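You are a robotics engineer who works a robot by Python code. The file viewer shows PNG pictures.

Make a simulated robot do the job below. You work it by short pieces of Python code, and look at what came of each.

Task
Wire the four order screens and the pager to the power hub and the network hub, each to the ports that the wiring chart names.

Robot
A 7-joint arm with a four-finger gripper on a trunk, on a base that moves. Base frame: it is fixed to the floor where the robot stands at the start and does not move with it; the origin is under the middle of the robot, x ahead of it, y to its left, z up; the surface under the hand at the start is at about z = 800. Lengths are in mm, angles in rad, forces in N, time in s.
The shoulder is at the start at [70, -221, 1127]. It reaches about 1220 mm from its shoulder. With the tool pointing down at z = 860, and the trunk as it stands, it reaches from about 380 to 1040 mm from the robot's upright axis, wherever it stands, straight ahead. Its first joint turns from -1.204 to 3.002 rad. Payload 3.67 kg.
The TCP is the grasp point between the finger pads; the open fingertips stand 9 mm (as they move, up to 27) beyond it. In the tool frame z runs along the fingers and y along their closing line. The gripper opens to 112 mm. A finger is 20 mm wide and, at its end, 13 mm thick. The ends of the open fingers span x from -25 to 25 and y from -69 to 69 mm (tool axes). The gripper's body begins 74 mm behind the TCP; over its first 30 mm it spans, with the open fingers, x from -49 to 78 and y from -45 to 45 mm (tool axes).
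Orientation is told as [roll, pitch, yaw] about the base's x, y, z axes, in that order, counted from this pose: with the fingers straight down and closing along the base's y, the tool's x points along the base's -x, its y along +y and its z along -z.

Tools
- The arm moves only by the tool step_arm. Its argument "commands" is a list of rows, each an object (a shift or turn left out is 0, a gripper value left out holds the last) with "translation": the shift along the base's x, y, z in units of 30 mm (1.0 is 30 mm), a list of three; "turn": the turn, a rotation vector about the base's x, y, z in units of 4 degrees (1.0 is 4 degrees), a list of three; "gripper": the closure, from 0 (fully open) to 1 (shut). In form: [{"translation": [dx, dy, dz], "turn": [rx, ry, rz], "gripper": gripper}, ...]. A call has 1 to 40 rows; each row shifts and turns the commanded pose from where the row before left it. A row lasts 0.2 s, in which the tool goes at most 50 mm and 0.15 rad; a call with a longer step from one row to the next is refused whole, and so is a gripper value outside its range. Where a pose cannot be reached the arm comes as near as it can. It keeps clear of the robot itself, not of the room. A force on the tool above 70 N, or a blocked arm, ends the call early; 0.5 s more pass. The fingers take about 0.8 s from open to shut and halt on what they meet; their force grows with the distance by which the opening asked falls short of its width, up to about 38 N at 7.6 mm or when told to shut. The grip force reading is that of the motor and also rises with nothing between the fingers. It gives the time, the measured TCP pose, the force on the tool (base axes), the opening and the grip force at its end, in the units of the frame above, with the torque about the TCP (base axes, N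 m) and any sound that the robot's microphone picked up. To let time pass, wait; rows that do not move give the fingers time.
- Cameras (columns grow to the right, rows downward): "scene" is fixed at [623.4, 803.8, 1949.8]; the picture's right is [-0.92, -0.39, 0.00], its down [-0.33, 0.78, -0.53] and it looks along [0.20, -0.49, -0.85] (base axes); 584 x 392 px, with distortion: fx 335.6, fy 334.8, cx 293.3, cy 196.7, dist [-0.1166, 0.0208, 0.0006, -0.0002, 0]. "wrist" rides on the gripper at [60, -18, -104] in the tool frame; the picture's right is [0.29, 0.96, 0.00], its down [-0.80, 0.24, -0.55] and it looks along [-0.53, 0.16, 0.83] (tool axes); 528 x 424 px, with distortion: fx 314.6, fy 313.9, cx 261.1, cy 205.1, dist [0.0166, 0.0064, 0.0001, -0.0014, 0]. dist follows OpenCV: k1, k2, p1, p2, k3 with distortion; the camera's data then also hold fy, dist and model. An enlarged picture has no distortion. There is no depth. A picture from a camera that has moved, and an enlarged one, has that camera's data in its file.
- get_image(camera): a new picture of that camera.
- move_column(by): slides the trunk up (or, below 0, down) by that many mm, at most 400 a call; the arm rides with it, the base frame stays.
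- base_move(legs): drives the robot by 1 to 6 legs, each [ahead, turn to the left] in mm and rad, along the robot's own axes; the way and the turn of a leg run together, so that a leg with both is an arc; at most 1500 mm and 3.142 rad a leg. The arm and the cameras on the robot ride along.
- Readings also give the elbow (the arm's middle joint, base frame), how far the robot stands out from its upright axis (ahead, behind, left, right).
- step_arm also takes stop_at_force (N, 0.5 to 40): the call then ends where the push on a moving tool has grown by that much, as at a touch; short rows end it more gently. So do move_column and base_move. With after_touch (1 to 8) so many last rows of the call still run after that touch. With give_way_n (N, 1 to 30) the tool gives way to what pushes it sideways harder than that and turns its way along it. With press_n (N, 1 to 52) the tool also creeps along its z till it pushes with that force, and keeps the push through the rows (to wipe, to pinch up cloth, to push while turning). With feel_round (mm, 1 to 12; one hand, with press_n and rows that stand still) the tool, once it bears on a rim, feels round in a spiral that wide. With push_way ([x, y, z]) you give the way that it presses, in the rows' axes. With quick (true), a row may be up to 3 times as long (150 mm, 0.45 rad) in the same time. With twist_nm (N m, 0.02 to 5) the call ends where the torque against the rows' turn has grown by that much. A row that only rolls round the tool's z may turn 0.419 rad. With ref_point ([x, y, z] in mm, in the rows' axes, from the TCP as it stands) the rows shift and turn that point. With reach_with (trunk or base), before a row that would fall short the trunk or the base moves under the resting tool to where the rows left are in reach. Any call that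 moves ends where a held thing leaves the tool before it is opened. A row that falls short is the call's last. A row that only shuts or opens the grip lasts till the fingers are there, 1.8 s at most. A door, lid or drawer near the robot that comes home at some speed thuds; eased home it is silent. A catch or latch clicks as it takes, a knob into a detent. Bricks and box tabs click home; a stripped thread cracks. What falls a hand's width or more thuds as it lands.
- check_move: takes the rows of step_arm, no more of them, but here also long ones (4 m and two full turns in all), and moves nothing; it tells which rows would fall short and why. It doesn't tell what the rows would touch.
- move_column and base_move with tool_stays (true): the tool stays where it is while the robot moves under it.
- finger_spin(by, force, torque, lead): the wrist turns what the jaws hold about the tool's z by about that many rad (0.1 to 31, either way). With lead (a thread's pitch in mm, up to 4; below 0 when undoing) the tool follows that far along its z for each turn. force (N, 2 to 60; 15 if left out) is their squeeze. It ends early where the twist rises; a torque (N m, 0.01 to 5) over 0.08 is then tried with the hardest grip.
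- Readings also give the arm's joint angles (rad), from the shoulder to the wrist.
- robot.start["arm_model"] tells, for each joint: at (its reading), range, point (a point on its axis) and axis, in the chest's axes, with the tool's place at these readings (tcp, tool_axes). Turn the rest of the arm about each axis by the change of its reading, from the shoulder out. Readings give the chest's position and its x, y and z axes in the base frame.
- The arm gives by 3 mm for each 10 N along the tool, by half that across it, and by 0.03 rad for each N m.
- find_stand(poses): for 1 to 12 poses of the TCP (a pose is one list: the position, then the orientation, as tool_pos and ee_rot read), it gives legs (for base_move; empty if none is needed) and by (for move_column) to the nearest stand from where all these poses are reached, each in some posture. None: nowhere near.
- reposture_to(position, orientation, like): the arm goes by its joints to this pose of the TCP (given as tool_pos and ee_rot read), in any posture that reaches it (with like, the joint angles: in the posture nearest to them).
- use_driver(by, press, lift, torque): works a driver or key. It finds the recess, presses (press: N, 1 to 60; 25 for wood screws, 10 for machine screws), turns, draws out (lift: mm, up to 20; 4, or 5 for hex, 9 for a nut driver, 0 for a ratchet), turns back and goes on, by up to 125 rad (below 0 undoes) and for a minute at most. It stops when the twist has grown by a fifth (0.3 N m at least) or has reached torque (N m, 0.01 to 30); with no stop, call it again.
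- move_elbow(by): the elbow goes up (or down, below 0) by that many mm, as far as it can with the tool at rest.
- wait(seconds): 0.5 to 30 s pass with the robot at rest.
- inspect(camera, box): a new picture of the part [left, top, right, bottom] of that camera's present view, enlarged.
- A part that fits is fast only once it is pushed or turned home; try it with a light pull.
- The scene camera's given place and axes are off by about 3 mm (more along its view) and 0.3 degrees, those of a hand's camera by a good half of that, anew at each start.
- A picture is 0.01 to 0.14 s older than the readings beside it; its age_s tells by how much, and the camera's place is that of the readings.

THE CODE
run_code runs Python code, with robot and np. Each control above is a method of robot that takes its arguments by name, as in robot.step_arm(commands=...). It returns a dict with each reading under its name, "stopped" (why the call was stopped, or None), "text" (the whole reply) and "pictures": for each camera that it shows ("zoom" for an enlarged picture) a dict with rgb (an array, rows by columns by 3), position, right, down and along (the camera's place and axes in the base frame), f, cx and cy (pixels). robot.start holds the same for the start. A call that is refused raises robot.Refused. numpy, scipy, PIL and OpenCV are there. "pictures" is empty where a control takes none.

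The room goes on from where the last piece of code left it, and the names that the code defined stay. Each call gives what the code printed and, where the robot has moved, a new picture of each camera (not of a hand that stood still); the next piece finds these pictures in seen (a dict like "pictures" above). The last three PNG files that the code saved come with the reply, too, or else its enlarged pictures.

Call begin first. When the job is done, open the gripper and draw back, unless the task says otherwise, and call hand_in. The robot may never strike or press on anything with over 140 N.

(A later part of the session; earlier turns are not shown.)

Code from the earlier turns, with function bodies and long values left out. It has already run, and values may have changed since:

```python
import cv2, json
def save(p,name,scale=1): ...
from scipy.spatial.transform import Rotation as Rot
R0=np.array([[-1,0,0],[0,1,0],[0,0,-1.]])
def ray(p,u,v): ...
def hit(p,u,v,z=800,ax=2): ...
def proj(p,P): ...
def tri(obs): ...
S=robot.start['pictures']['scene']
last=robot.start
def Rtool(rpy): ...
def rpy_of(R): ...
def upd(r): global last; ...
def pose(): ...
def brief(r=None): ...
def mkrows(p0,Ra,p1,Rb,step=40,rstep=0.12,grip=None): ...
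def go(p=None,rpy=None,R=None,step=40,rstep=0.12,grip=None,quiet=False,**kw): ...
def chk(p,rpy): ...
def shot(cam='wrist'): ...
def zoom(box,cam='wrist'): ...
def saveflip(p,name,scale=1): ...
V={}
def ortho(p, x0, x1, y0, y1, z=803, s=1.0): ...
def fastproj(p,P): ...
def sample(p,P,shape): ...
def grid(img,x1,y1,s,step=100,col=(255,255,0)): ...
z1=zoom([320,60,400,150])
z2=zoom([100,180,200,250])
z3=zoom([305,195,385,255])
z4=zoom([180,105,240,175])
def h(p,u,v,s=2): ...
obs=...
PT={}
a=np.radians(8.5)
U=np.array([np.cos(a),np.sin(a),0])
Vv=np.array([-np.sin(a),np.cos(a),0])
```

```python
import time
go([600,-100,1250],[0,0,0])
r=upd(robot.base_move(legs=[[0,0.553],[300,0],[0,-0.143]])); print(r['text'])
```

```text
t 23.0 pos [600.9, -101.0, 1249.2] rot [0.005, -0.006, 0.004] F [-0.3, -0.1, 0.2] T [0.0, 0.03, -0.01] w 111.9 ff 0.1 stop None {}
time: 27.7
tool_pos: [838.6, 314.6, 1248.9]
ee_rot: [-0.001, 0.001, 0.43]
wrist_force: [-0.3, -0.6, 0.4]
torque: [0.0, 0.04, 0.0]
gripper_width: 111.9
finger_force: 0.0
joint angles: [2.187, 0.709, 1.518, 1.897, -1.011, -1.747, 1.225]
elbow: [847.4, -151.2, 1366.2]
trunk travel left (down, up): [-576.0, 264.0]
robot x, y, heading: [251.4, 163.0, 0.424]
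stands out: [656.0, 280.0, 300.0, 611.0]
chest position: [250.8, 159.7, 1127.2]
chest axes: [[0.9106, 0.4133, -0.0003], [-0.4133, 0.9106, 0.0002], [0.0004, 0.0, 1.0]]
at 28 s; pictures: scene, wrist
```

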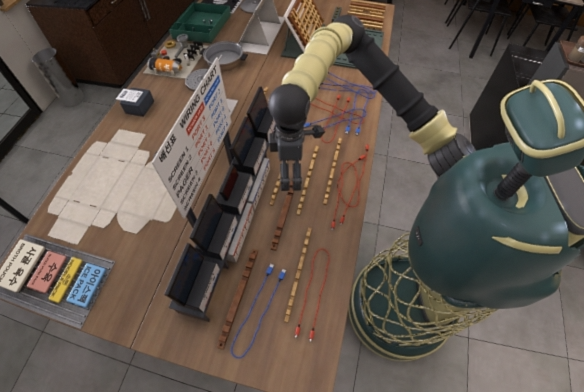

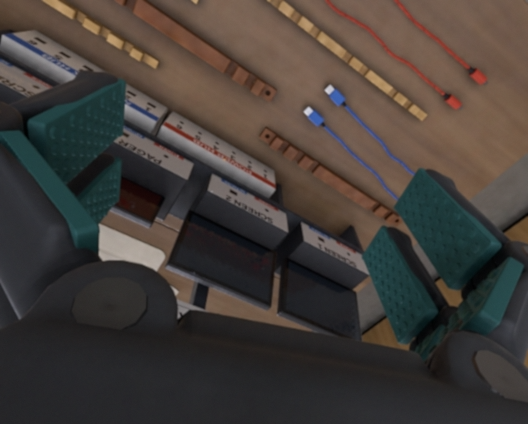

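```python
A0=np.radians(8.6); RT=Rot.from_euler('z',A0).as_matrix()   # table frame -> base
def B(p): return RT@np.array(p,float)
def T(p): return np.array(p,float)@RT
def Rt(yaw=0,pitch=0,roll=0):  # degrees, in the table frame; pitch<0 leans the fingers forward
    return RT@Rot.from_euler('xyz',np.radians([roll,pitch,yaw])).as_matrix()@R0
def tpose():
    p,R=pose(); return T(p),np.degrees(Rot.from_matrix(RT.T@R@R0.T).as_euler('xyz'))[::-1]
def tb():
    p,e=tpose(); r=last
    print('t',r['time'],'uvz',p,'ypr',e,'F',T(r['wrist_force']),'w',r['gripper_width'],'ff',r['finger_force'],'q',r['joint angles'],'stop',r['stopped'],{k:r[k] for k in r if k not in KEYS})
KEYS=set(['stopped', 'text', 'time', 'tool_pos', 'ee_rot', 'wrist_force', 'torque', 'gripper_width', 'finger_force', 'joint angles', 'elbow', "joints allow a turn about the tool's z of", 'trunk travel left (down, up)', 'robot x, y, heading', 'stands out', 'chest position', 'chest axes', 'pictures'])
def settle(s=0.5): return upd(robot.wait(seconds=s))
def grip(g,n=1): return upd(robot.step_arm(commands=[{'gripper':float(g)}]*n))
go(B([900,380,1250]),R=Rt(0),quiet=True); tb(); settle(); tb()
for g in (0.5,0.7,0.8,0.86):
    grip(g); tb()
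sc=shot('scene'); c=proj(sc,pose()[0]+[0,0,70])[0]
V['g1']=zoom([c[0]-60,c[1]-55,c[0]+60,c[1]+45],'scene'); save(V['g1'],'a.png',2)
g1pose=pose()
V['gw']=shot(); save(V['gw'],'b.png',2)
```

```text
t 29.2 uvz [ 899.11  379.82 1250.1 ] ypr [ 0.17 -0.11 -0.17] F [ 0.63  0.82 -0.1 ] w 111.9 ff 0.0 q [2.169, 0.335, 1.463, 1.571, -1.009, -1.67, 1.506] stop None {}
t 29.7 uvz [ 900.21  381.07 1250.1 ] ypr [ 0.28 -0.17 -0.23] F [ 0.42 -0.57  0.  ] w 111.9 ff 0.1 q [2.169, 0.335, 1.463, 1.573, -1.011, -1.669, 1.504] stop None {'mean force': [-0.15, 0.37, -0.09]}
t 30.8 uvz [ 900.65  380.7  1249.8 ] ypr [-0.29 -0.11 -0.23] F [ 0.1  -0.01 -0.4 ] w 56.6 ff 0.1 q [2.171, 0.335, 1.457, 1.571, -1.007, -1.665, 1.511] stop None {'mean force': [-0.18, -0.14, 0.12]}
t 32.0 uvz [ 899.08  379.62 1250.6 ] ypr [-0.29 -0.11 -0.23] F [0.24 0.27 0.1 ] w 33.1 ff 0.1 q [2.171, 0.337, 1.457, 1.574, -1.007, -1.665, 1.511] stop None {'mean force': [-0.13, -0.1, 0.1]}
t 32.6 uvz [ 900.62  377.77 1249.1 ] ypr [-0.29 -0.11 -0.23] F [0.55 0.93 0.4 ] w 22.4 ff 0.1 q [2.171, 0.337, 1.457, 1.574, -1.007, -1.665, 1.511] stop None {'mean force': [-0.12, 0.01, -0.36]}
t 33.5 uvz [ 900.56  378.09 1249.6 ] ypr [-0.29 -0.11 -0.11] F [-1.18 -0.43  0.6 ] w 15.0 ff 0.1 q [2.173, 0.337, 1.457, 1.573, -1.007, -1.665, 1.51] stop None {'mean force': [0.03, 0.48, 0.23]}
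at 33 s; pictures: scene, wrist, a.png, b.png
```

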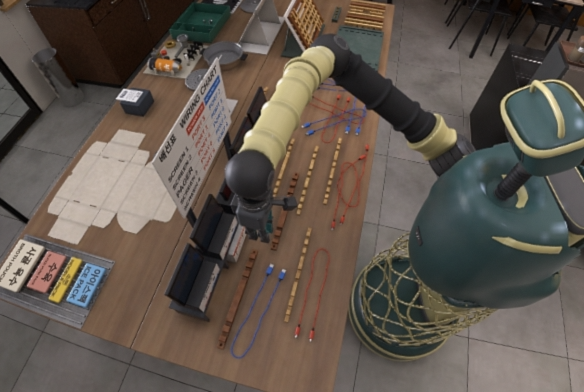

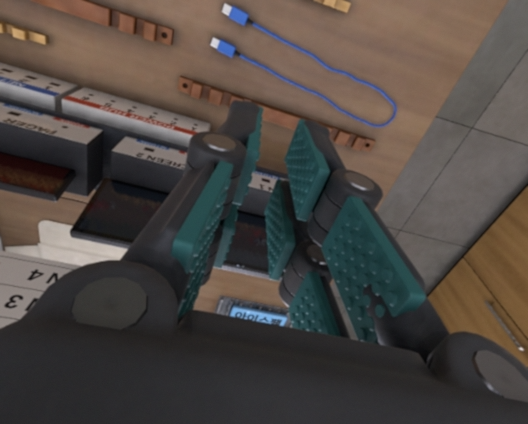

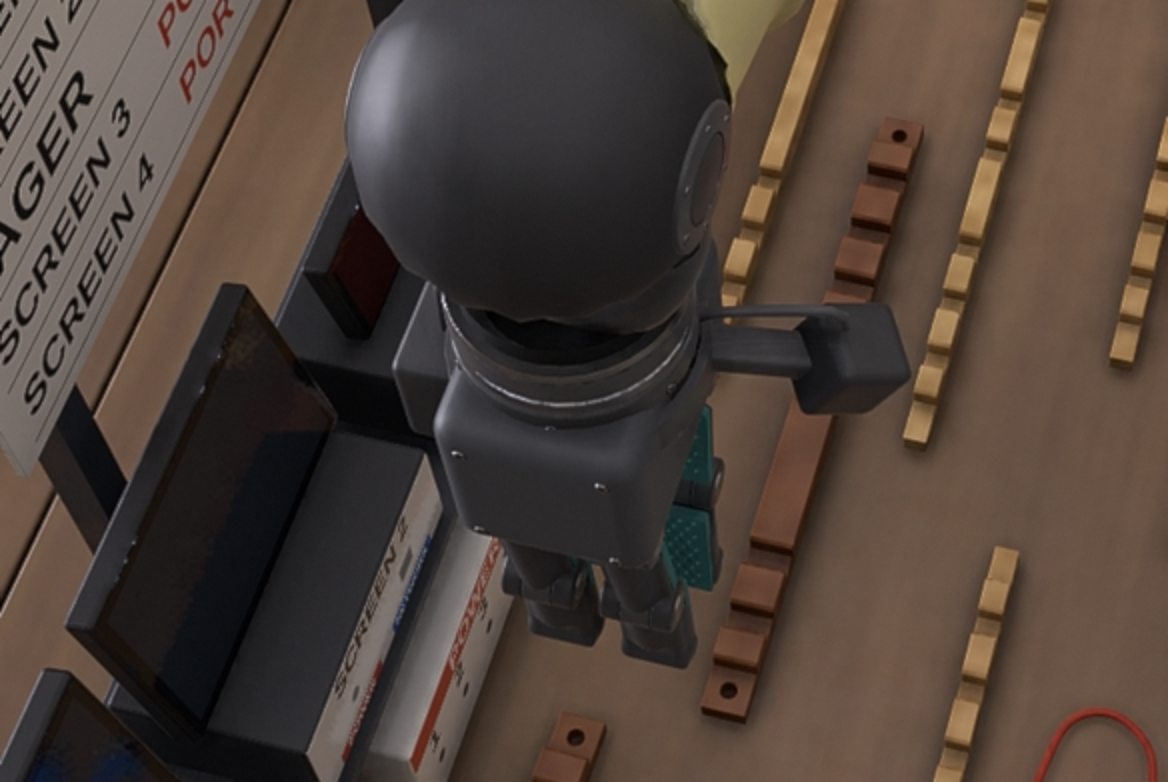

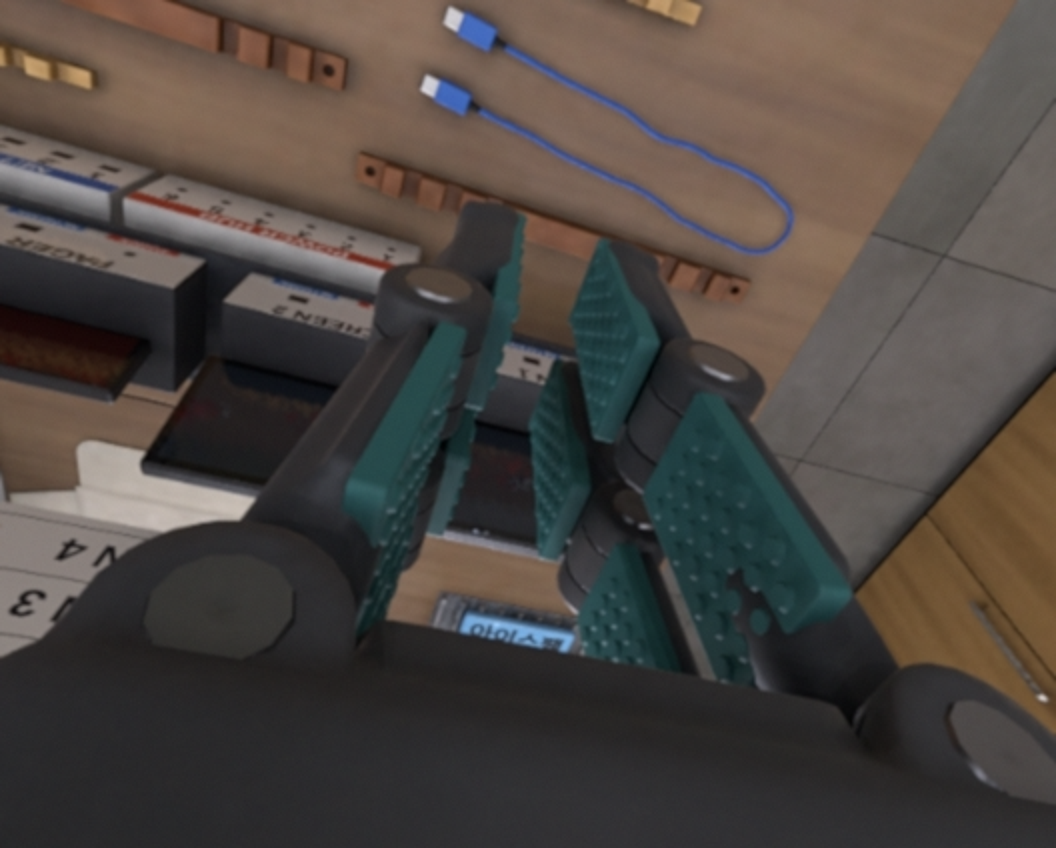

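```python
Pc=np.array([790,400,1340.]); d=Pc-S['position']; d/=np.linalg.norm(d)
ty=-d; tx=np.array([-1,0,0.]); tx-=ty*(tx@ty); tx/=np.linalg.norm(tx); tz=np.cross(tx,ty)
Rs=np.stack([tx,ty,tz],1); print(rpy_of(Rs))
chk(Pc+tz*70,rpy_of(Rs))
go(Pc+tz*70,R=Rs,quiet=True); settle(); tb()
def toolplane(p,x0,x1,z0,z1,y=0,s=4,ps=None):
    P0,R=ps or pose()
    xs=x0+(np.arange(int((x1-x0)*s))+.5)/s; zs=z0+(np.arange(int((z1-z0)*s))+.5)/s
    Z,X=np.meshgrid(zs,xs,indexing='ij')
    P=P0+np.stack([X.ravel(),np.full(X.size,y),Z.ravel()],1)@R.T
    img=sample(p,P,X.shape)
    for x in range(int(np.ceil(x0/10))*10,int(x1),10):
        for z in range(int(np.ceil(z0/10))*10,int(z1),10):
            cv2.circle(img,(int((x-x0)*s),int((z-z0)*s)),1 if (x%50 or z%50) else 3,(255,255,0),-1)
    for x in range(int(np.ceil(x0/50))*50,int(x1),50): cv2.putText(img,str(x),(int((x-x0)*s),12),0,.45,(255,255,0),1)
    for z in range(int(np.ceil(z0/50))*50,int(z1),50): cv2.putText(img,str(z),(2,int((z-z0)*s)),0,.45,(255,255,0),1)
    return img
sc=shot('scene'); c=proj(sc,Pc)[0]
V['g2']=zoom([c[0]-90,c[1]-70,c[0]+90,c[1]+60],'scene')
save(toolplane(V['g2'],-110,130,-220,50,s=3.5),'a.png')
```

```text
[ 0.97 -0.19  0.13]
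every row is in reach
t 36.2 uvz [ 849.5   335.34 1301.6 ] ypr [ -1.21 -10.89  55.86] F [ 0.48 -0.17  0.7 ] w 15.0 ff 0.1 q [2.042, 0.799, 1.682, 2.098, -1.309, -0.819, 1.646] stop None {'mean force': [-0.48, -0.08, 0.26]}
at 36 s; pictures: scene, wrist, a.png
```

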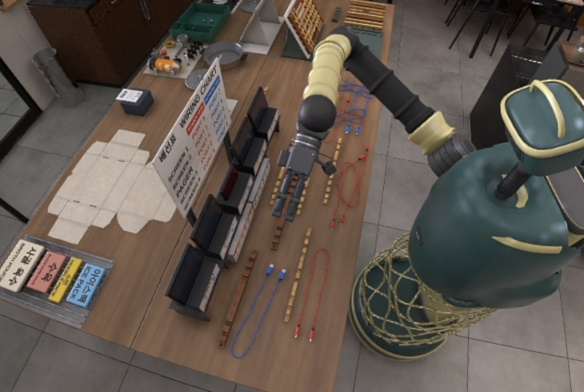

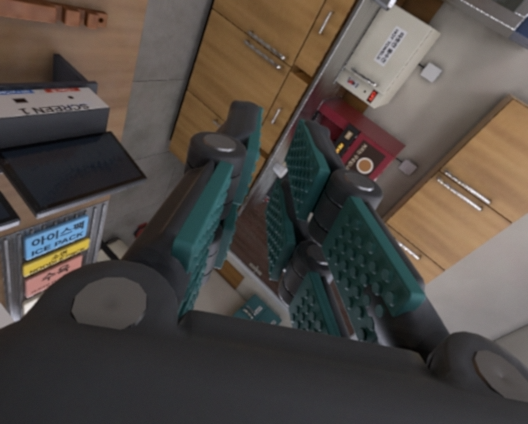

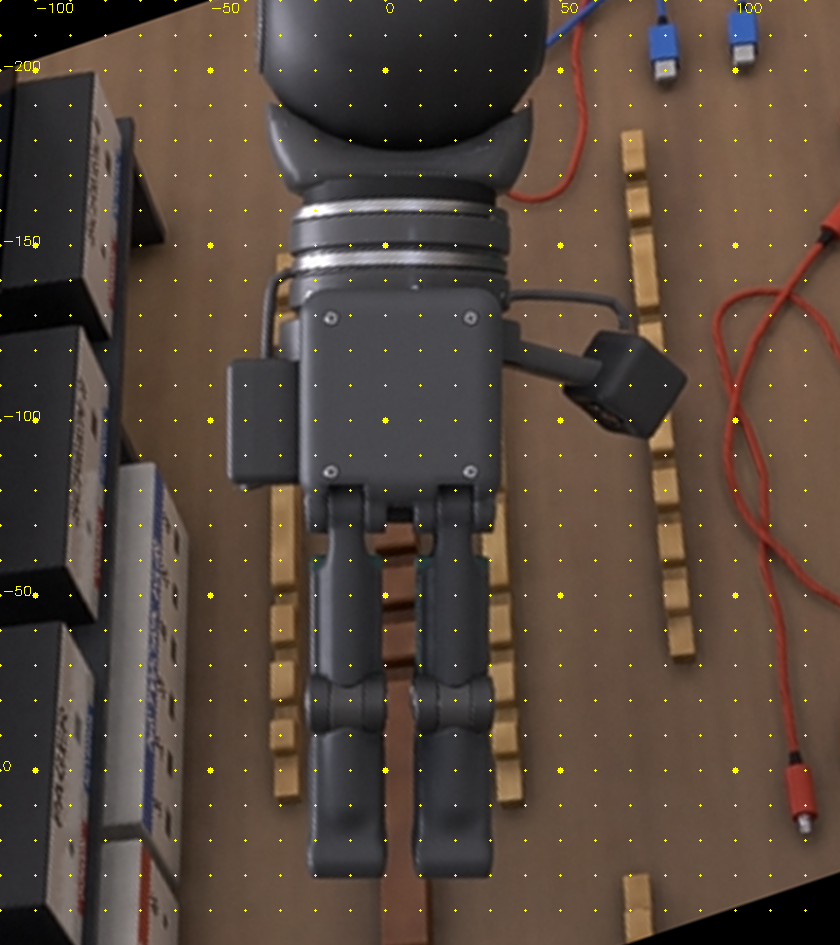

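```python
go(B([880,120,1100]),R=Rt(0,-35),grip=0,quiet=True)
go(B([940,100,930]),R=Rt(0,-35),quiet=True); settle(); tb()
PORT={}
for i in range(6):
    PORT['P%d'%(i+1)]=np.array([1051,305.5-34*i,828.]); PORT['N%d'%(i+1)]=np.array([1051,79.5-34*i,828.])
for i,n in enumerate(['S1','S2','PG','S3','S4']):
    PORT[n+'p']=np.array([1072,499-180*i,921.]); PORT[n+'n']=np.array([1072,435-180*i,921.])
def zoomat(P,cam='wrist',half=44,ref=None):
    ref=ref or shot(cam); c=proj(ref,P)[0]; H,Wd=ref['rgb'].shape[:2]; hv=half*H/Wd
    cx=min(max(c[0],half),Wd-half); cy=min(max(c[1],hv),H-hv)
    return zoom([cx-half,cy-hv,cx+half,cy+hv],cam)
ref=shot()
zs=[zoomat(B(PORT[k]),ref=ref) for k in ('N1','P6','PGn','PGp')]
def tile(ims,nc=2):
    ims=[np.asarray(i) for i in ims]; H=max(i.shape[0] for i in ims); Wd=max(i.shape[1] for i in ims)
    out=np.zeros((H*((len(ims)+nc-1)//nc),Wd*nc,3),np.uint8)
    for k,i in enumerate(ims): out[H*(k//nc):H*(k//nc)+i.shape[0],Wd*(k%nc):Wd*(k%nc)+i.shape[1]]=i
    return out
save(tile([z['rgb'][::-1,::-1] for z in zs]),'a.png',1.2); print(zs[0]['f'])
```

```text
t 40.5 uvz [940.74 101.37 927.6 ] ypr [ -0.29 -35.07  -0.17] F [-0.4   0.06 -0.5 ] w 111.7 ff 0.0 q [1.967, 0.902, 1.079, 2.358, -2.138, -1.391, 1.819] stop None {'mean force': [-0.28, 0.02, 0.16]}
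1890.7
at 40 s; pictures: scene, wrist, a.png
```

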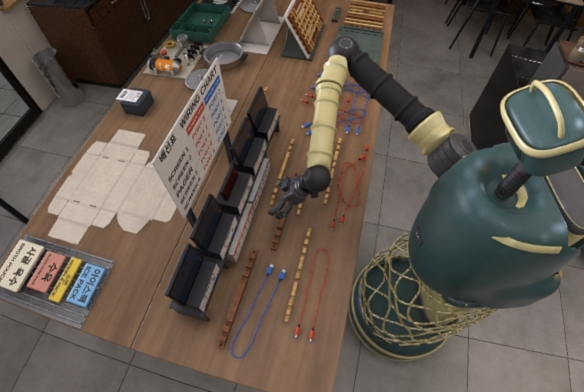

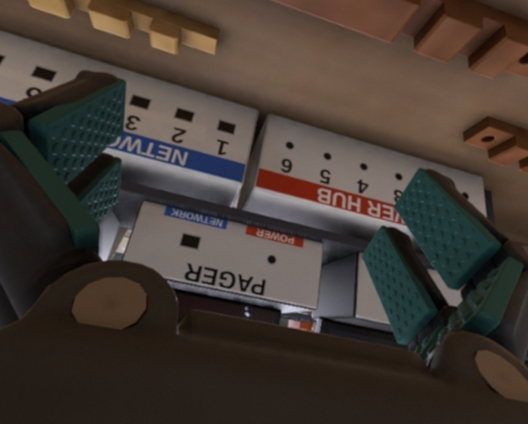

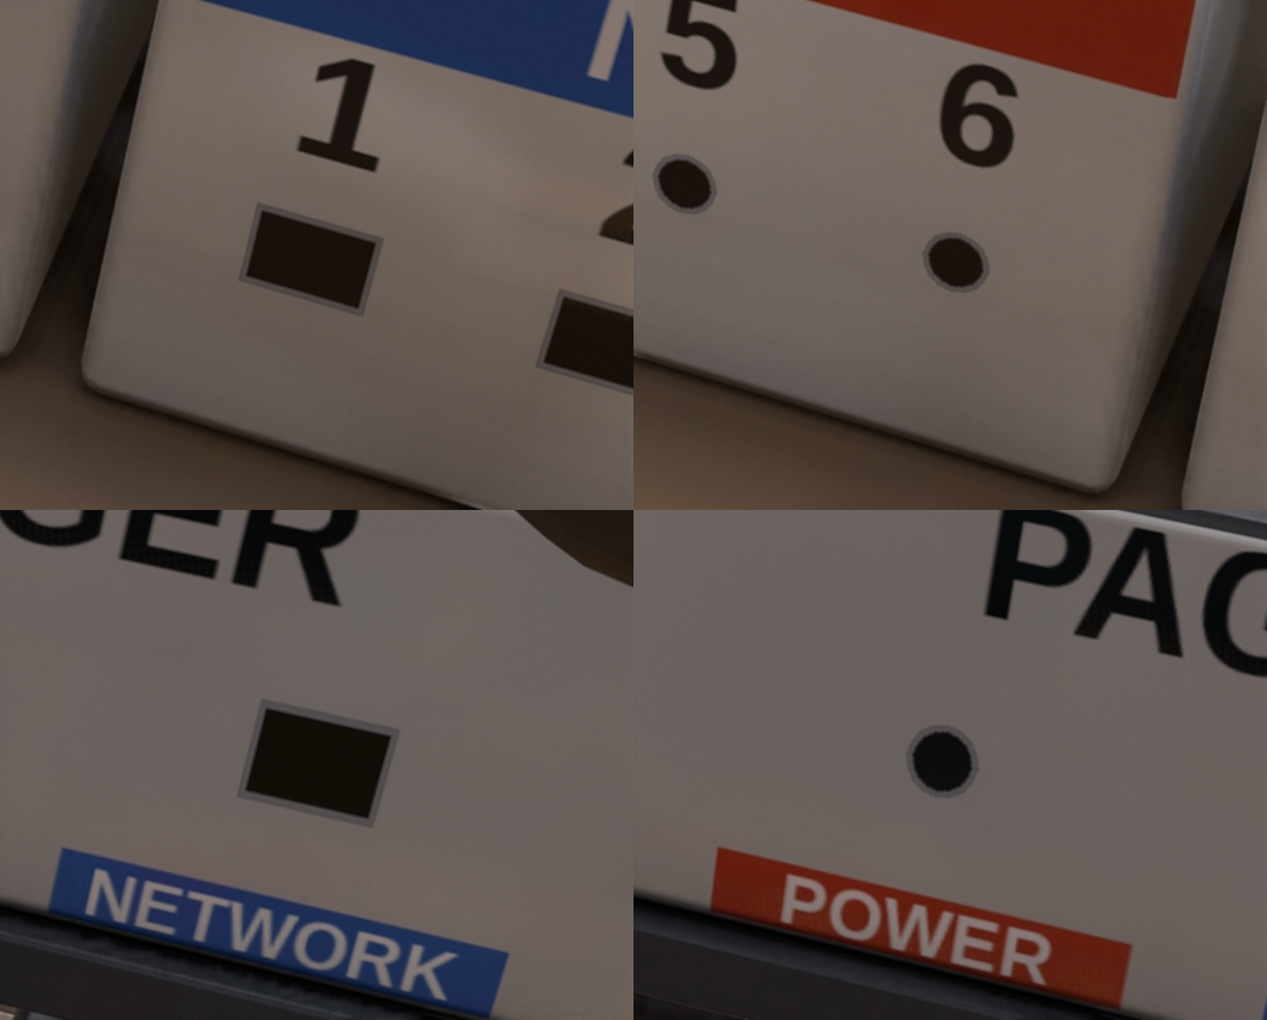

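```python
def faceview(p,c,hv=15,hz=12,s=10):
    vs=c[1]+hv-(np.arange(int(2*hv*s))+.5)/s; zs=c[2]+hz-(np.arange(int(2*hz*s))+.5)/s
    Z,Y=np.meshgrid(zs,vs,indexing='ij')
    P=np.stack([np.full(Z.size,c[0]),Y.ravel(),Z.ravel()],1)@RT.T
    return sample(p,P,Z.shape)
def isnet(k): return k[0]=='N' or k.endswith('n')
def detect_port(p,k,c=None,s=10,hv=15,hz=12):
    c=PORT[k] if c is None else c
    im=faceview(p,c,hv,hz,s); g=cv2.GaussianBlur(im.astype(np.float32).mean(2),(0,0),1)
    bg=np.percentile(g,65); lo=np.percentile(g,1.5)
    m=(g<lo+0.35*(bg-lo)).astype(np.uint8)
    n,lab,st,cen=cv2.connectedComponentsWithStats(m)
    best=None
    for i in range(1,n):
        x,y,w,hh,ar=st[i]
        if x==0 or y==0 or x+w>=m.shape[1] or y+hh>=m.shape[0]: continue
        w/=s;hh/=s;ar/=s*s
        ok=(11.5<w<14.5 and 7.5<hh<11 and ar>0.8*w*hh) if isnet(k) else (5.3<w<7.8 and 5.3<hh<7.8 and 0.7*w*hh<ar<0.86*w*hh)
        if ok:
            Pp=np.array([c[0],c[1]+hv-(cen[i][0]+.5)/s,c[2]+hz-(cen[i][1]+.5)/s])
            best=(Pp,w,hh)
    return best,im
openmask=np.zeros((424,528),np.uint8)
cv2.fillPoly(openmask,[np.array([[8,8],[520,8],[520,200],[470,200],[420,158],[385,200],[352,250],[400,340],[185,300],[160,250],[110,250],[132,180],[134,70],[80,60],[8,90]])],1)
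OBS=[];VIEWS=[]
def collect():
    ref=shot(); vid=len(VIEWS); VIEWS.append((ref,pose())); got=[]
    for k in PORT:
        u,v=fastproj(ref,B(PORT[k])[None])[0]
        if not(0<=u<528 and 0<=v<424) or not openmask[int(v),int(u)]: continue
        if np.linalg.norm(B(PORT[k])-ref['position'])>400: continue
        z=zoomat(B(PORT[k]),ref=ref); b,im=detect_port(z,k)
        if b is not None:
            o=np.array(z['position']); d=B(b[0])-o; d/=np.linalg.norm(d)
            OBS.append((vid,k,o,d)); got.append('%s(%.1f,%.1f|%.1fx%.1f)'%(k,b[0][1],b[0][2],b[1],b[2]))
    print(vid,tpose()[0],' '.join(got))
t0=time.time()
collect()
for v in (-50,-230):
    go(B([930,v,940]),R=Rt(0,-35),quiet=True); settle(); collect()
print(time.time()-t0); tb()
```

```text
0 [940.74 101.37 927.6 ] N1(80.0,827.2|13.1x9.1) N2(45.7,827.1|13.1x9.1) P3(237.6,827.4|6.7x6.5) N3(11.2,827.0|13.2x9.0) P4(203.3,827.3|6.8x6.6) P5(169.0,827.3|6.8x6.6) N5(-57.8,826.9|13.2x9.1) P6(134.6,827.2|6.7x6.6) PGp(139.9,921.1|6.8x6.6) PGn(75.0,921.1|13.2x9.1)
1 [928.78 -52.58 939.7 ] N1(82.3,828.5|13.1x9.1) N2(48.1,828.4|13.1x9.1) N3(13.9,828.3|13.0x9.1) N4(-20.4,828.3|13.1x9.1) P5(170.8,828.7|6.6x6.5) N5(-54.7,828.2|13.1x9.1) N6(-89.0,828.0|13.1x9.1) S3p(-39.5,921.9|6.8x6.6) S3n(-104.4,921.8|13.2x9.0)
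2 [ 929.93 -228.22  940.  ] N3(15.9,828.0|13.1x9.1) N6(-87.0,827.6|13.0x9.1) S4p(-219.8,921.2|6.9x6.6) S4n(-285.0,921.0|13.2x9.1)
52.56668567657471
t 44.2 uvz [ 929.93 -228.22  940.  ] ypr [ -0.18 -35.01   0.  ] F [0.91 0.67 0.  ] w 111.7 ff 0.1 q [2.149, 1.785, 1.045, 2.402, -2.112, -1.318, 0.96] stop None {'mean force': [0.19, 0.09, -0.2]}
at 44 s; pictures: scene, wrist, 097_zoom.png, 098_zoom.png, 099_zoom.png
```

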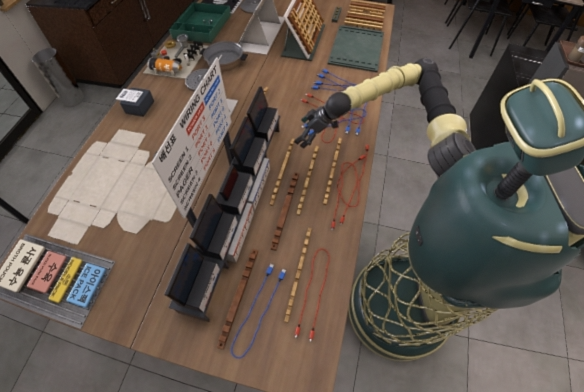

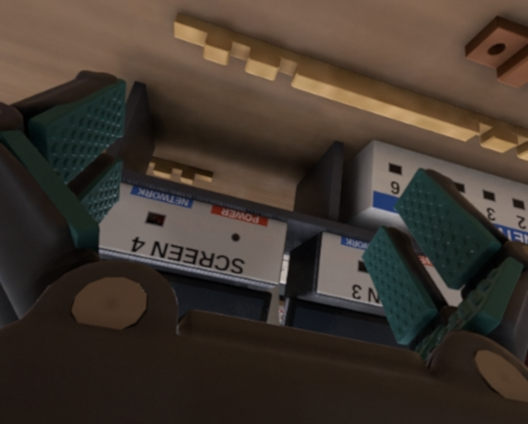

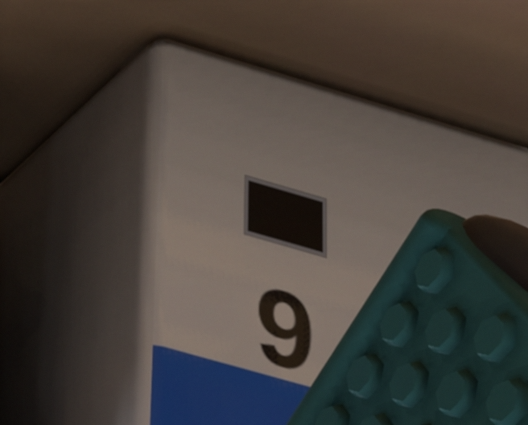

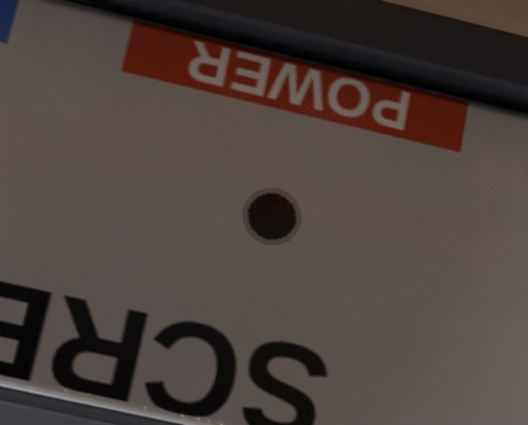

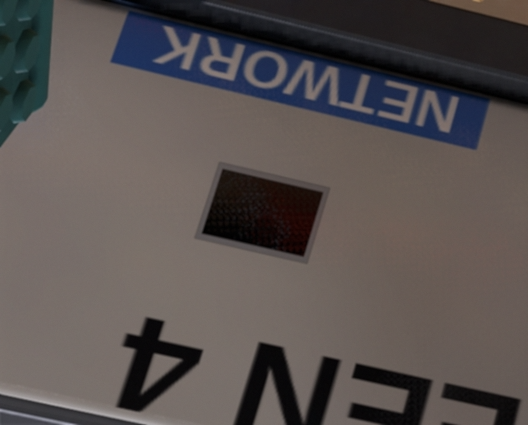

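```python
for p,yp in (([950,-230,990],(0,-8)),([960,-40,960],(0,0)),([960,130,960],(0,0)),([960,280,970],(0,-5)),([970,460,1000],(0,-5)),([930,460,940],(0,-35)),([930,280,940],(0,-35))):
    go(B(p),R=Rt(*yp),quiet=True); settle(); collect()
tb(); save(np.zeros((8,8,3)),'a.png')
```

```text
3 [ 947.95 -229.43  990.8 ] N6(-86.2,824.3|13.2x9.2) S3n(-101.7,918.8|13.2x9.2) S4p(-220.2,918.1|6.9x6.7) S4n(-286.0,917.8|13.3x9.3)
4 [962.36 -38.54 958.9 ] N1(82.3,826.1|13.1x9.0) N2(47.9,826.0|13.1x9.1) N3(13.5,825.8|13.1x9.1) N4(-20.8,825.6|13.1x9.1) N5(-55.3,825.4|13.1x9.0) N6(-89.7,825.2|13.2x9.1) PGn(77.6,919.6|13.1x9.1) S3p(-40.2,919.1|6.8x6.7)
5 [958.95 127.54 960.3 ] N1(80.7,826.1|13.1x9.1) N2(46.4,825.8|13.1x9.0) P3(237.7,827.3|6.7x6.5) P4(203.6,827.0|6.7x6.5) P5(169.4,826.7|6.6x6.5) P6(135.2,826.4|6.7x6.6) S2n(257.3,920.2|13.1x9.1) PGp(140.2,919.5|6.8x6.6)
6 [960.82 284.32 970.1 ] P1(304.8,826.7|6.7x6.5) P2(270.6,826.6|6.7x6.6) P3(236.3,826.1|6.7x6.5) P4(201.9,825.9|6.7x6.6) S2p(320.0,919.9|6.8x6.6) S2n(255.1,919.6|13.2x9.1)
7 [967.28 454.77 998.9 ] S1p(499.3,920.6|6.7x6.6) S1n(434.7,920.3|13.1x9.0)
8 [933.  463.5 942.7] P1(303.1,828.2|6.8x6.6) S1p(499.5,922.0|6.7x6.6) S1n(434.9,921.8|13.1x9.1)
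9 [929.29 278.47 937.7 ] P1(305.0,826.8|6.8x6.6) P2(270.5,826.8|6.8x6.6) P3(236.0,826.7|6.8x6.6) P4(201.5,826.6|6.8x6.7) S2p(320.3,920.9|6.8x6.6) S2n(255.2,920.9|13.2x9.1)
t 57.4 uvz [929.29 278.47 937.7 ] ypr [  0.22 -35.01  -0.34] F [ 0.18 -0.13  0.2 ] w 111.7 ff 0.1 q [2.119, 0.41, 0.967, 2.159, -1.937, -1.244, 2.073] stop None {'mean force': [-0.06, 0.1, 0.04]}
at 57 s; pictures: scene, wrist, a.png
```

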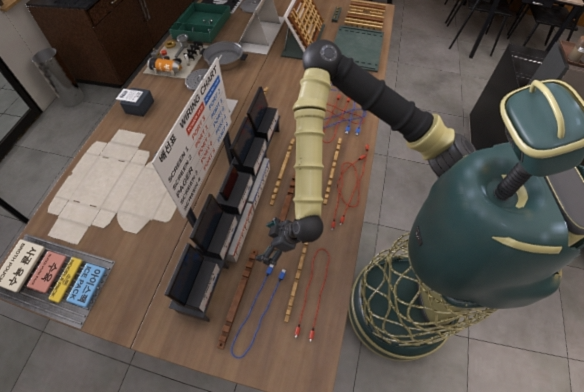

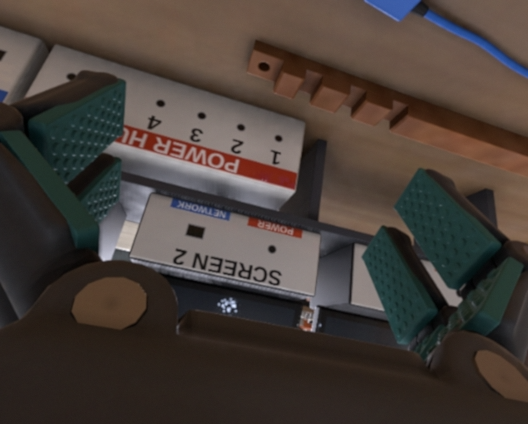

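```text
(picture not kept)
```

```python
for p,yp in (([950,360,950],(-35,-15)),([950,200,940],(30,-15)),([950,30,940],(-35,-15)),([950,-150,940],(30,-15)),([990,-20,900],(0,-10)),([990,200,900],(0,-10))):
    go(B(p),R=Rt(*yp),quiet=True); settle(); collect()
tb(); save(np.zeros((8,8,3)),'a.png')
```

```text
10 [951.01 361.25 950.2 ] P1(303.0,829.4|6.7x6.4) P2(269.0,829.3|6.7x6.4) P3(234.8,829.0|6.7x6.4) P4(200.5,828.7|6.7x6.5) P5(166.3,828.4|6.7x6.5) S2p(317.4,921.8|6.7x6.6) S2n(253.0,921.6|13.0x9.0)
11 [948.49 198.1  941.1 ] P1(305.9,826.4|6.7x6.5) N1(79.1,825.2|13.1x9.1) P2(271.6,826.3|6.7x6.6) P3(237.4,826.0|6.7x6.6) P4(203.0,825.8|6.7x6.6) P5(168.5,825.6|6.8x6.7) S2n(256.7,920.0|13.1x9.2)
12 [948.27  30.85 940.1 ] N1(79.4,829.0|13.1x9.1) N2(45.0,828.9|13.1x9.1) N3(10.7,828.6|13.1x9.1) N4(-23.6,828.4|13.1x9.1) P5(167.8,829.3|6.6x6.5) N5(-57.9,828.3|13.1x9.0) P6(133.7,829.2|6.7x6.6) N6(-92.5,828.1|13.1x9.0) S3p(-43.4,921.9|6.8x6.6)
13 [ 952.11 -151.07  938.7 ] N1(85.3,826.3|13.1x9.2) N2(50.8,826.2|13.1x9.1) N3(16.6,826.1|13.1x9.1) N4(-17.8,826.0|13.1x9.1) N5(-52.4,825.9|13.1x9.1) N6(-86.8,825.8|13.2x9.1) S3n(-101.6,920.1|13.2x9.2)
14 [990.93 -19.5  902.4 ] N1(82.1,826.1|13.2x9.2) N2(47.4,825.9|13.3x9.2) N3(12.8,825.8|13.3x9.3) N4(-22.0,825.5|13.3x9.3) N5(-56.8,825.3|13.3x9.2) N6(-91.6,825.2|13.3x9.2)
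15 [989.95 201.43 898.  ] P2(271.0,827.0|6.8x6.6) P3(236.5,826.7|6.8x6.7) P4(201.9,826.5|6.9x6.7) P5(167.3,826.3|6.9x6.7) P6(132.6,826.1|6.9x6.7)
t 72.4 uvz [989.95 201.43 898.  ] ypr [  0.05 -10.26  -0.29] F [1.5  0.58 0.7 ] w 111.7 ff 0.0 q [2.005, 0.634, 1.004, 1.963, -1.538, -1.169, 1.536] stop None {'mean force': [-0.28, 0.17, 0.12]}
at 72 s; pictures: scene, wrist, a.png
```

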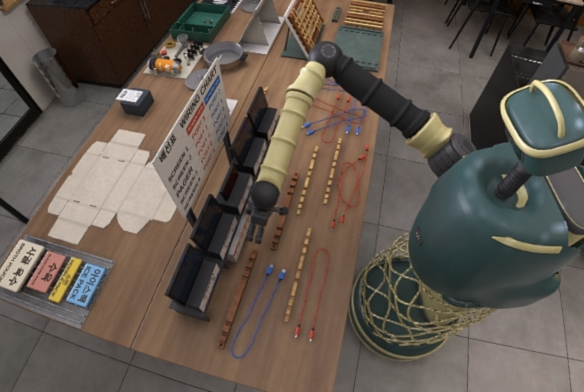

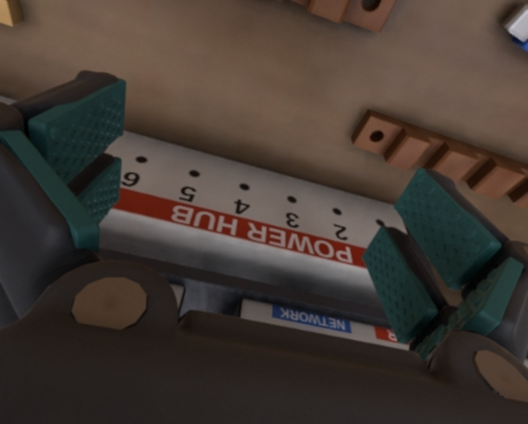

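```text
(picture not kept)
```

```python
from scipy.optimize import least_squares
def camR(p): return np.stack([p['right'],p['down'],p['along']],1).astype(float)
# nominal camera in tool frame
cs=[];Rs_=[]
for ref,(p,R) in VIEWS:
    cs.append(R.T@(np.array(ref['position'])-p)); Rs_.append(Rot.from_matrix(R.T@camR(ref)))
C_T=np.mean(cs,0); R_TC=Rot.concatenate(Rs_).mean().as_matrix(); print(C_T,np.std(cs,0)); print(R_TC.round(4))
DEV=['S1','S2','PG','S3','S4']
def layout(x):
    yaw,uh,us,vP,vN,sp,zh,vS,ps,dp,zs=x[:11]; out={}
    for i in range(6):
        out['P%d'%(i+1)]=[uh,vP-sp*i,zh]; out['N%d'%(i+1)]=[uh,vN-sp*i,zh]
    for i,n in enumerate(DEV):
        out[n+'p']=[us,vS-ps*i,zs]; out[n+'n']=[us,vS-ps*i-dp,zs]
    Rz=Rot.from_euler('z',yaw).as_matrix(); c=np.array([1060,100,0])
    return {k:Rz@(np.array(v)-c)+c for k,v in out.items()}
def resid(x,full=False):
    L=layout(x); dc=x[11:14]; dR=Rot.from_rotvec(x[14:17]).as_matrix(); res=[]
    cams=[]
    for i,(ref,_) in enumerate(VIEWS):
        Rc=camR(ref); Rtl=Rc@R_TC.T; pt=np.array(ref['position'])-Rtl@C_T
        e=x[17+6*i:23+6*i]; Rtl2=Rot.from_rotvec(e[3:]).as_matrix()@Rtl
        cams.append((pt+e[:3]+Rtl2@(C_T+dc),Rtl2@dR@R_TC,Rc))
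    for vid,k,o,d in OBS:
        c,R2,Rc=cams[vid]; m=Rc.T@d; q=R2.T@(B(L[k])-c)
        res+=list((m[:2]/m[2]-q[:2]/q[2])*q[2]/0.08)
    if full: return np.array(res)*0.08
    e=x[17:].reshape(-1,6)
    return np.r_[res,(e[:,:3]/0.9).ravel(),(e[:,3:]/0.002).ravel(),dc/1.5,x[14:17]/0.003]
x0=np.r_[0,1051,1072,305,81,34.2,827,500,180,64.8,920.5,np.zeros(6+6*len(VIEWS))]
sol=least_squares(resid,x0,x_scale='jac'); X=sol.x
cov=np.linalg.inv(sol.jac.T@sol.jac); sd=np.sqrt(np.diag(cov))
for n,a_,b_ in zip('yaw uh us vP vN sp zh vS ps dp zs cx cy cz rx ry rz'.split(),X,sd): print(n,round(a_,4),'+-',round(b_,4))
print('rms',resid(X,True).std(), X[17:].reshape(-1,6).std(0)*[1,1,1,1000,1000,1000])
print(X[17:].reshape(-1,6)*[1,1,1,1000,1000,1000])
```

```text
[  59.59  -18.97 -104.63] [0.91 1.04 0.72]
[[ 0.29 -0.8  -0.53]
 [ 0.96  0.24  0.16]
 [ 0.   -0.55  0.83]]
yaw -0.0039 +- 0.001
uh 1048.0688 +- 0.6265
us 1068.0474 +- 0.6055
vP 302.651 +- 0.7733
vN 78.9343 +- 0.7457
sp 33.9594 +- 0.0375
zh 828.5771 +- 0.8963
vS 497.5411 +- 0.8524
ps 179.8192 +- 0.191
dp 63.9779 +- 0.0823
zs 921.4799 +- 0.8934
cx 1.0229 +- 0.6696
cy -0.977 +- 0.7647
cz 0.6872 +- 0.8626
rx 0.0013 +- 0.0007
ry -0.0007 +- 0.0016
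rz 0.0002 +- 0.001
rms 0.02202703919847534 [0.55 0.45 0.41 0.79 0.79 0.5 ]
[[ 0.11  0.07  0.49  1.53 -0.12 -0.13]
 [-0.59 -0.83 -0.3   0.62  0.48 -0.06]
 [-0.28 -0.23  0.01 -0.96 -0.11  0.09]
 [ 0.44  0.62 -0.39 -1.16 -1.66 -0.01]
 [-0.5  -0.14  0.38 -0.49  0.31 -1.27]
 [-0.33 -0.68  0.59 -0.92  0.78 -0.09]
 [ 0.24 -0.36  0.38 -0.72  0.3   0.37]
 [-0.1   0.01  0.06  0.11  0.02 -0.06]
 [ 0.12 -0.2  -0.08 -0.13 -0.11  0.1 ]
 [ 1.42 -0.05  0.33  0.78 -0.54 -0.57]
 [-0.85  0.17 -0.14 -0.16  0.04  1.11]
 [-0.29  0.27  0.4  -0.19 -1.3   0.62]
 [-0.24  0.43 -1.08  0.2   0.6  -0.01]
 [-0.35 -0.44 -0.16  1.6   1.91  0.27]
 [ 0.48  0.81 -0.23  0.09 -0.14  0.07]
 [ 0.71  0.57 -0.26 -0.22 -0.23  0.56]]
at 72 s; pictures: none, as the robot has not moved
```

```python
def expand(y):
    yaw,uh,vc,zh=y[:4]
    return np.r_[yaw,uh,uh+20,vc+197,vc-27,34,zh,vc+392,180,64,zh+93,y[4:]]
sol2=least_squares(lambda y:resid(expand(y)),np.r_[X[0],X[1],105.7,X[6],X[11:]],x_scale='jac'); X2=expand(sol2.x)
print(sol.cost,sol2.cost,X2[:17].round(4).tolist(),resid(X2,True).std())
Lb={k:B(v) for k,v in layout(X2).items()}
A0=A0+X2[0]; RT=Rot.from_euler('z',A0).as_matrix(); PORT={k:T(v) for k,v in Lb.items()}
print(np.degrees(A0),{k:v.round(1).tolist() for k,v in PORT.items()})
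DC=X2[11:14].copy(); DR=Rot.from_rotvec(X2[14:17]).as_matrix()
def fix(p):
    if p.get('fixed') or np.linalg.norm(np.array(p['position'])-S['position'])<1: return p
    Rc=camR(p); Rtl=Rc@R_TC.T; R2=Rtl@DR@R_TC; q=dict(p)
    q['position']=np.array(p['position'])+Rtl@DC; q['right'],q['down'],q['along']=R2.T; q['fixed']=True
    return q
def shot(cam='wrist'): return fix(robot.get_image(camera=cam)['pictures'][cam])
def zoom(box,cam='wrist'): return fix(robot.inspect(camera=cam,box=[float(b) for b in box])['pictures']['zoom'])
def tchk(p,yaw,pitch=0,via=None):
    p0,Ra=pose(); rows=[]
    for pp,RR in (via or [])+[(p,Rt(yaw,pitch))]:
        rows+=mkrows(p0,Ra,B(pp),RR,100,0.3); p0,Ra=B(pp),RR
    print(robot.check_move(commands=rows)['text'])
go(B([900,330,950]),R=Rt(0),quiet=True); settle(); tb()
tchk([895,345,880],-98)
```

```text
17.980722265235634 19.797814536271463 [-0.0039, 1048.1088, 1068.1088, 302.9078, 78.9078, 34.0, 828.3707, 497.9078, 180.0, 64.0, 921.3707, 1.1268, -1.048, 0.6264, 0.0011, -0.0006, 0.0001] 0.02361147298471659
8.378000388538807 {'P1': [1047.7, 307.0, 828.4], 'N1': [1047.7, 83.0, 828.4], 'P2': [1047.7, 273.0, 828.4], 'N2': [1047.7, 49.0, 828.4], 'P3': [1047.7, 239.0, 828.4], 'N3': [1047.7, 15.0, 828.4], 'P4': [1047.7, 205.0, 828.4], 'N4': [1047.7, -19.0, 828.4], 'P5': [1047.7, 171.0, 828.4], 'N5': [1047.7, -53.0, 828.4], 'P6': [1047.7, 137.0, 828.4], 'N6': [1047.7, -87.0, 828.4], 'S1p': [1067.7, 502.0, 921.4], 'S1n': [1067.7, 438.0, 921.4], 'S2p': [1067.7, 322.0, 921.4], 'S2n': [1067.7, 258.0, 921.4], 'PGp': [1067.7, 142.0, 921.4], 'PGn': [1067.7, 78.0, 921.4], 'S3p': [1067.7, -38.0, 921.4], 'S3n': [1067.7, -102.0, 921.4], 'S4p': [1067.7, -218.0, 921.4], 'S4n': [1067.7, -282.0, 921.4]}
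t 74.3 uvz [898.66 327.86 951.  ] ypr [-0.18 -0.11  0.23] F [0.58 0.52 0.3 ] w 111.7 ff 0.0 q [1.995, 0.44, 1.157, 1.899, -1.265, -1.248, 1.613] stop None {'mean force': [-0.67, -0.13, 0.13]}
every row is in reach
at 74 s; pictures: scene, wrist
```

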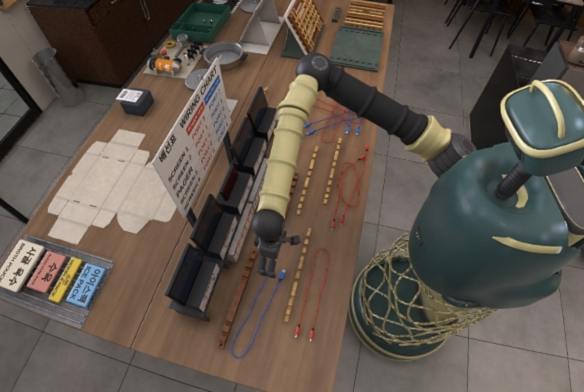

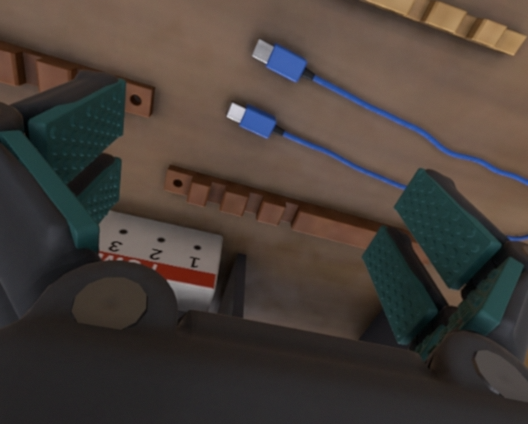

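```python
Pb=hit(shot(),286,63,813); print(T(Pb))
go(B([835,325,865]),R=Rt(0,-22),quiet=True); settle(); tb()
V['b1']=zoomat(Pb+[0,-3,-6],half=70)
go(B([905,335,885]),R=Rt(0,5),quiet=True); settle(); tb()
V['b2']=zoomat(Pb+[0,-3,-6],half=70)
save(V['b1'],'a.png',2); save(V['b2'],'b.png',2)
```

```text
[871.88 336.03 813.  ]
t 76.0 uvz [835.01 326.02 865.1 ] ypr [ -0.3  -21.43  -0.06] F [-0.13 -0.18 -0.7 ] w 111.7 ff 0.1 q [2.021, 0.288, 0.997, 2.157, -1.784, -1.169, 2.159] stop None {'mean force': [-0.29, -0.11, 0.27]}
t 77.7 uvz [907.1  336.42 885.3 ] ypr [0.22 4.81 0.23] F [-0.06  0.31  0.2 ] w 111.7 ff 0.1 q [1.908, 0.414, 1.115, 1.838, -1.25, -1.194, 1.552] stop None {'mean force': [-0.38, -0.18, -0.21]}
at 78 s; pictures: scene, wrist, a.png, b.png
```

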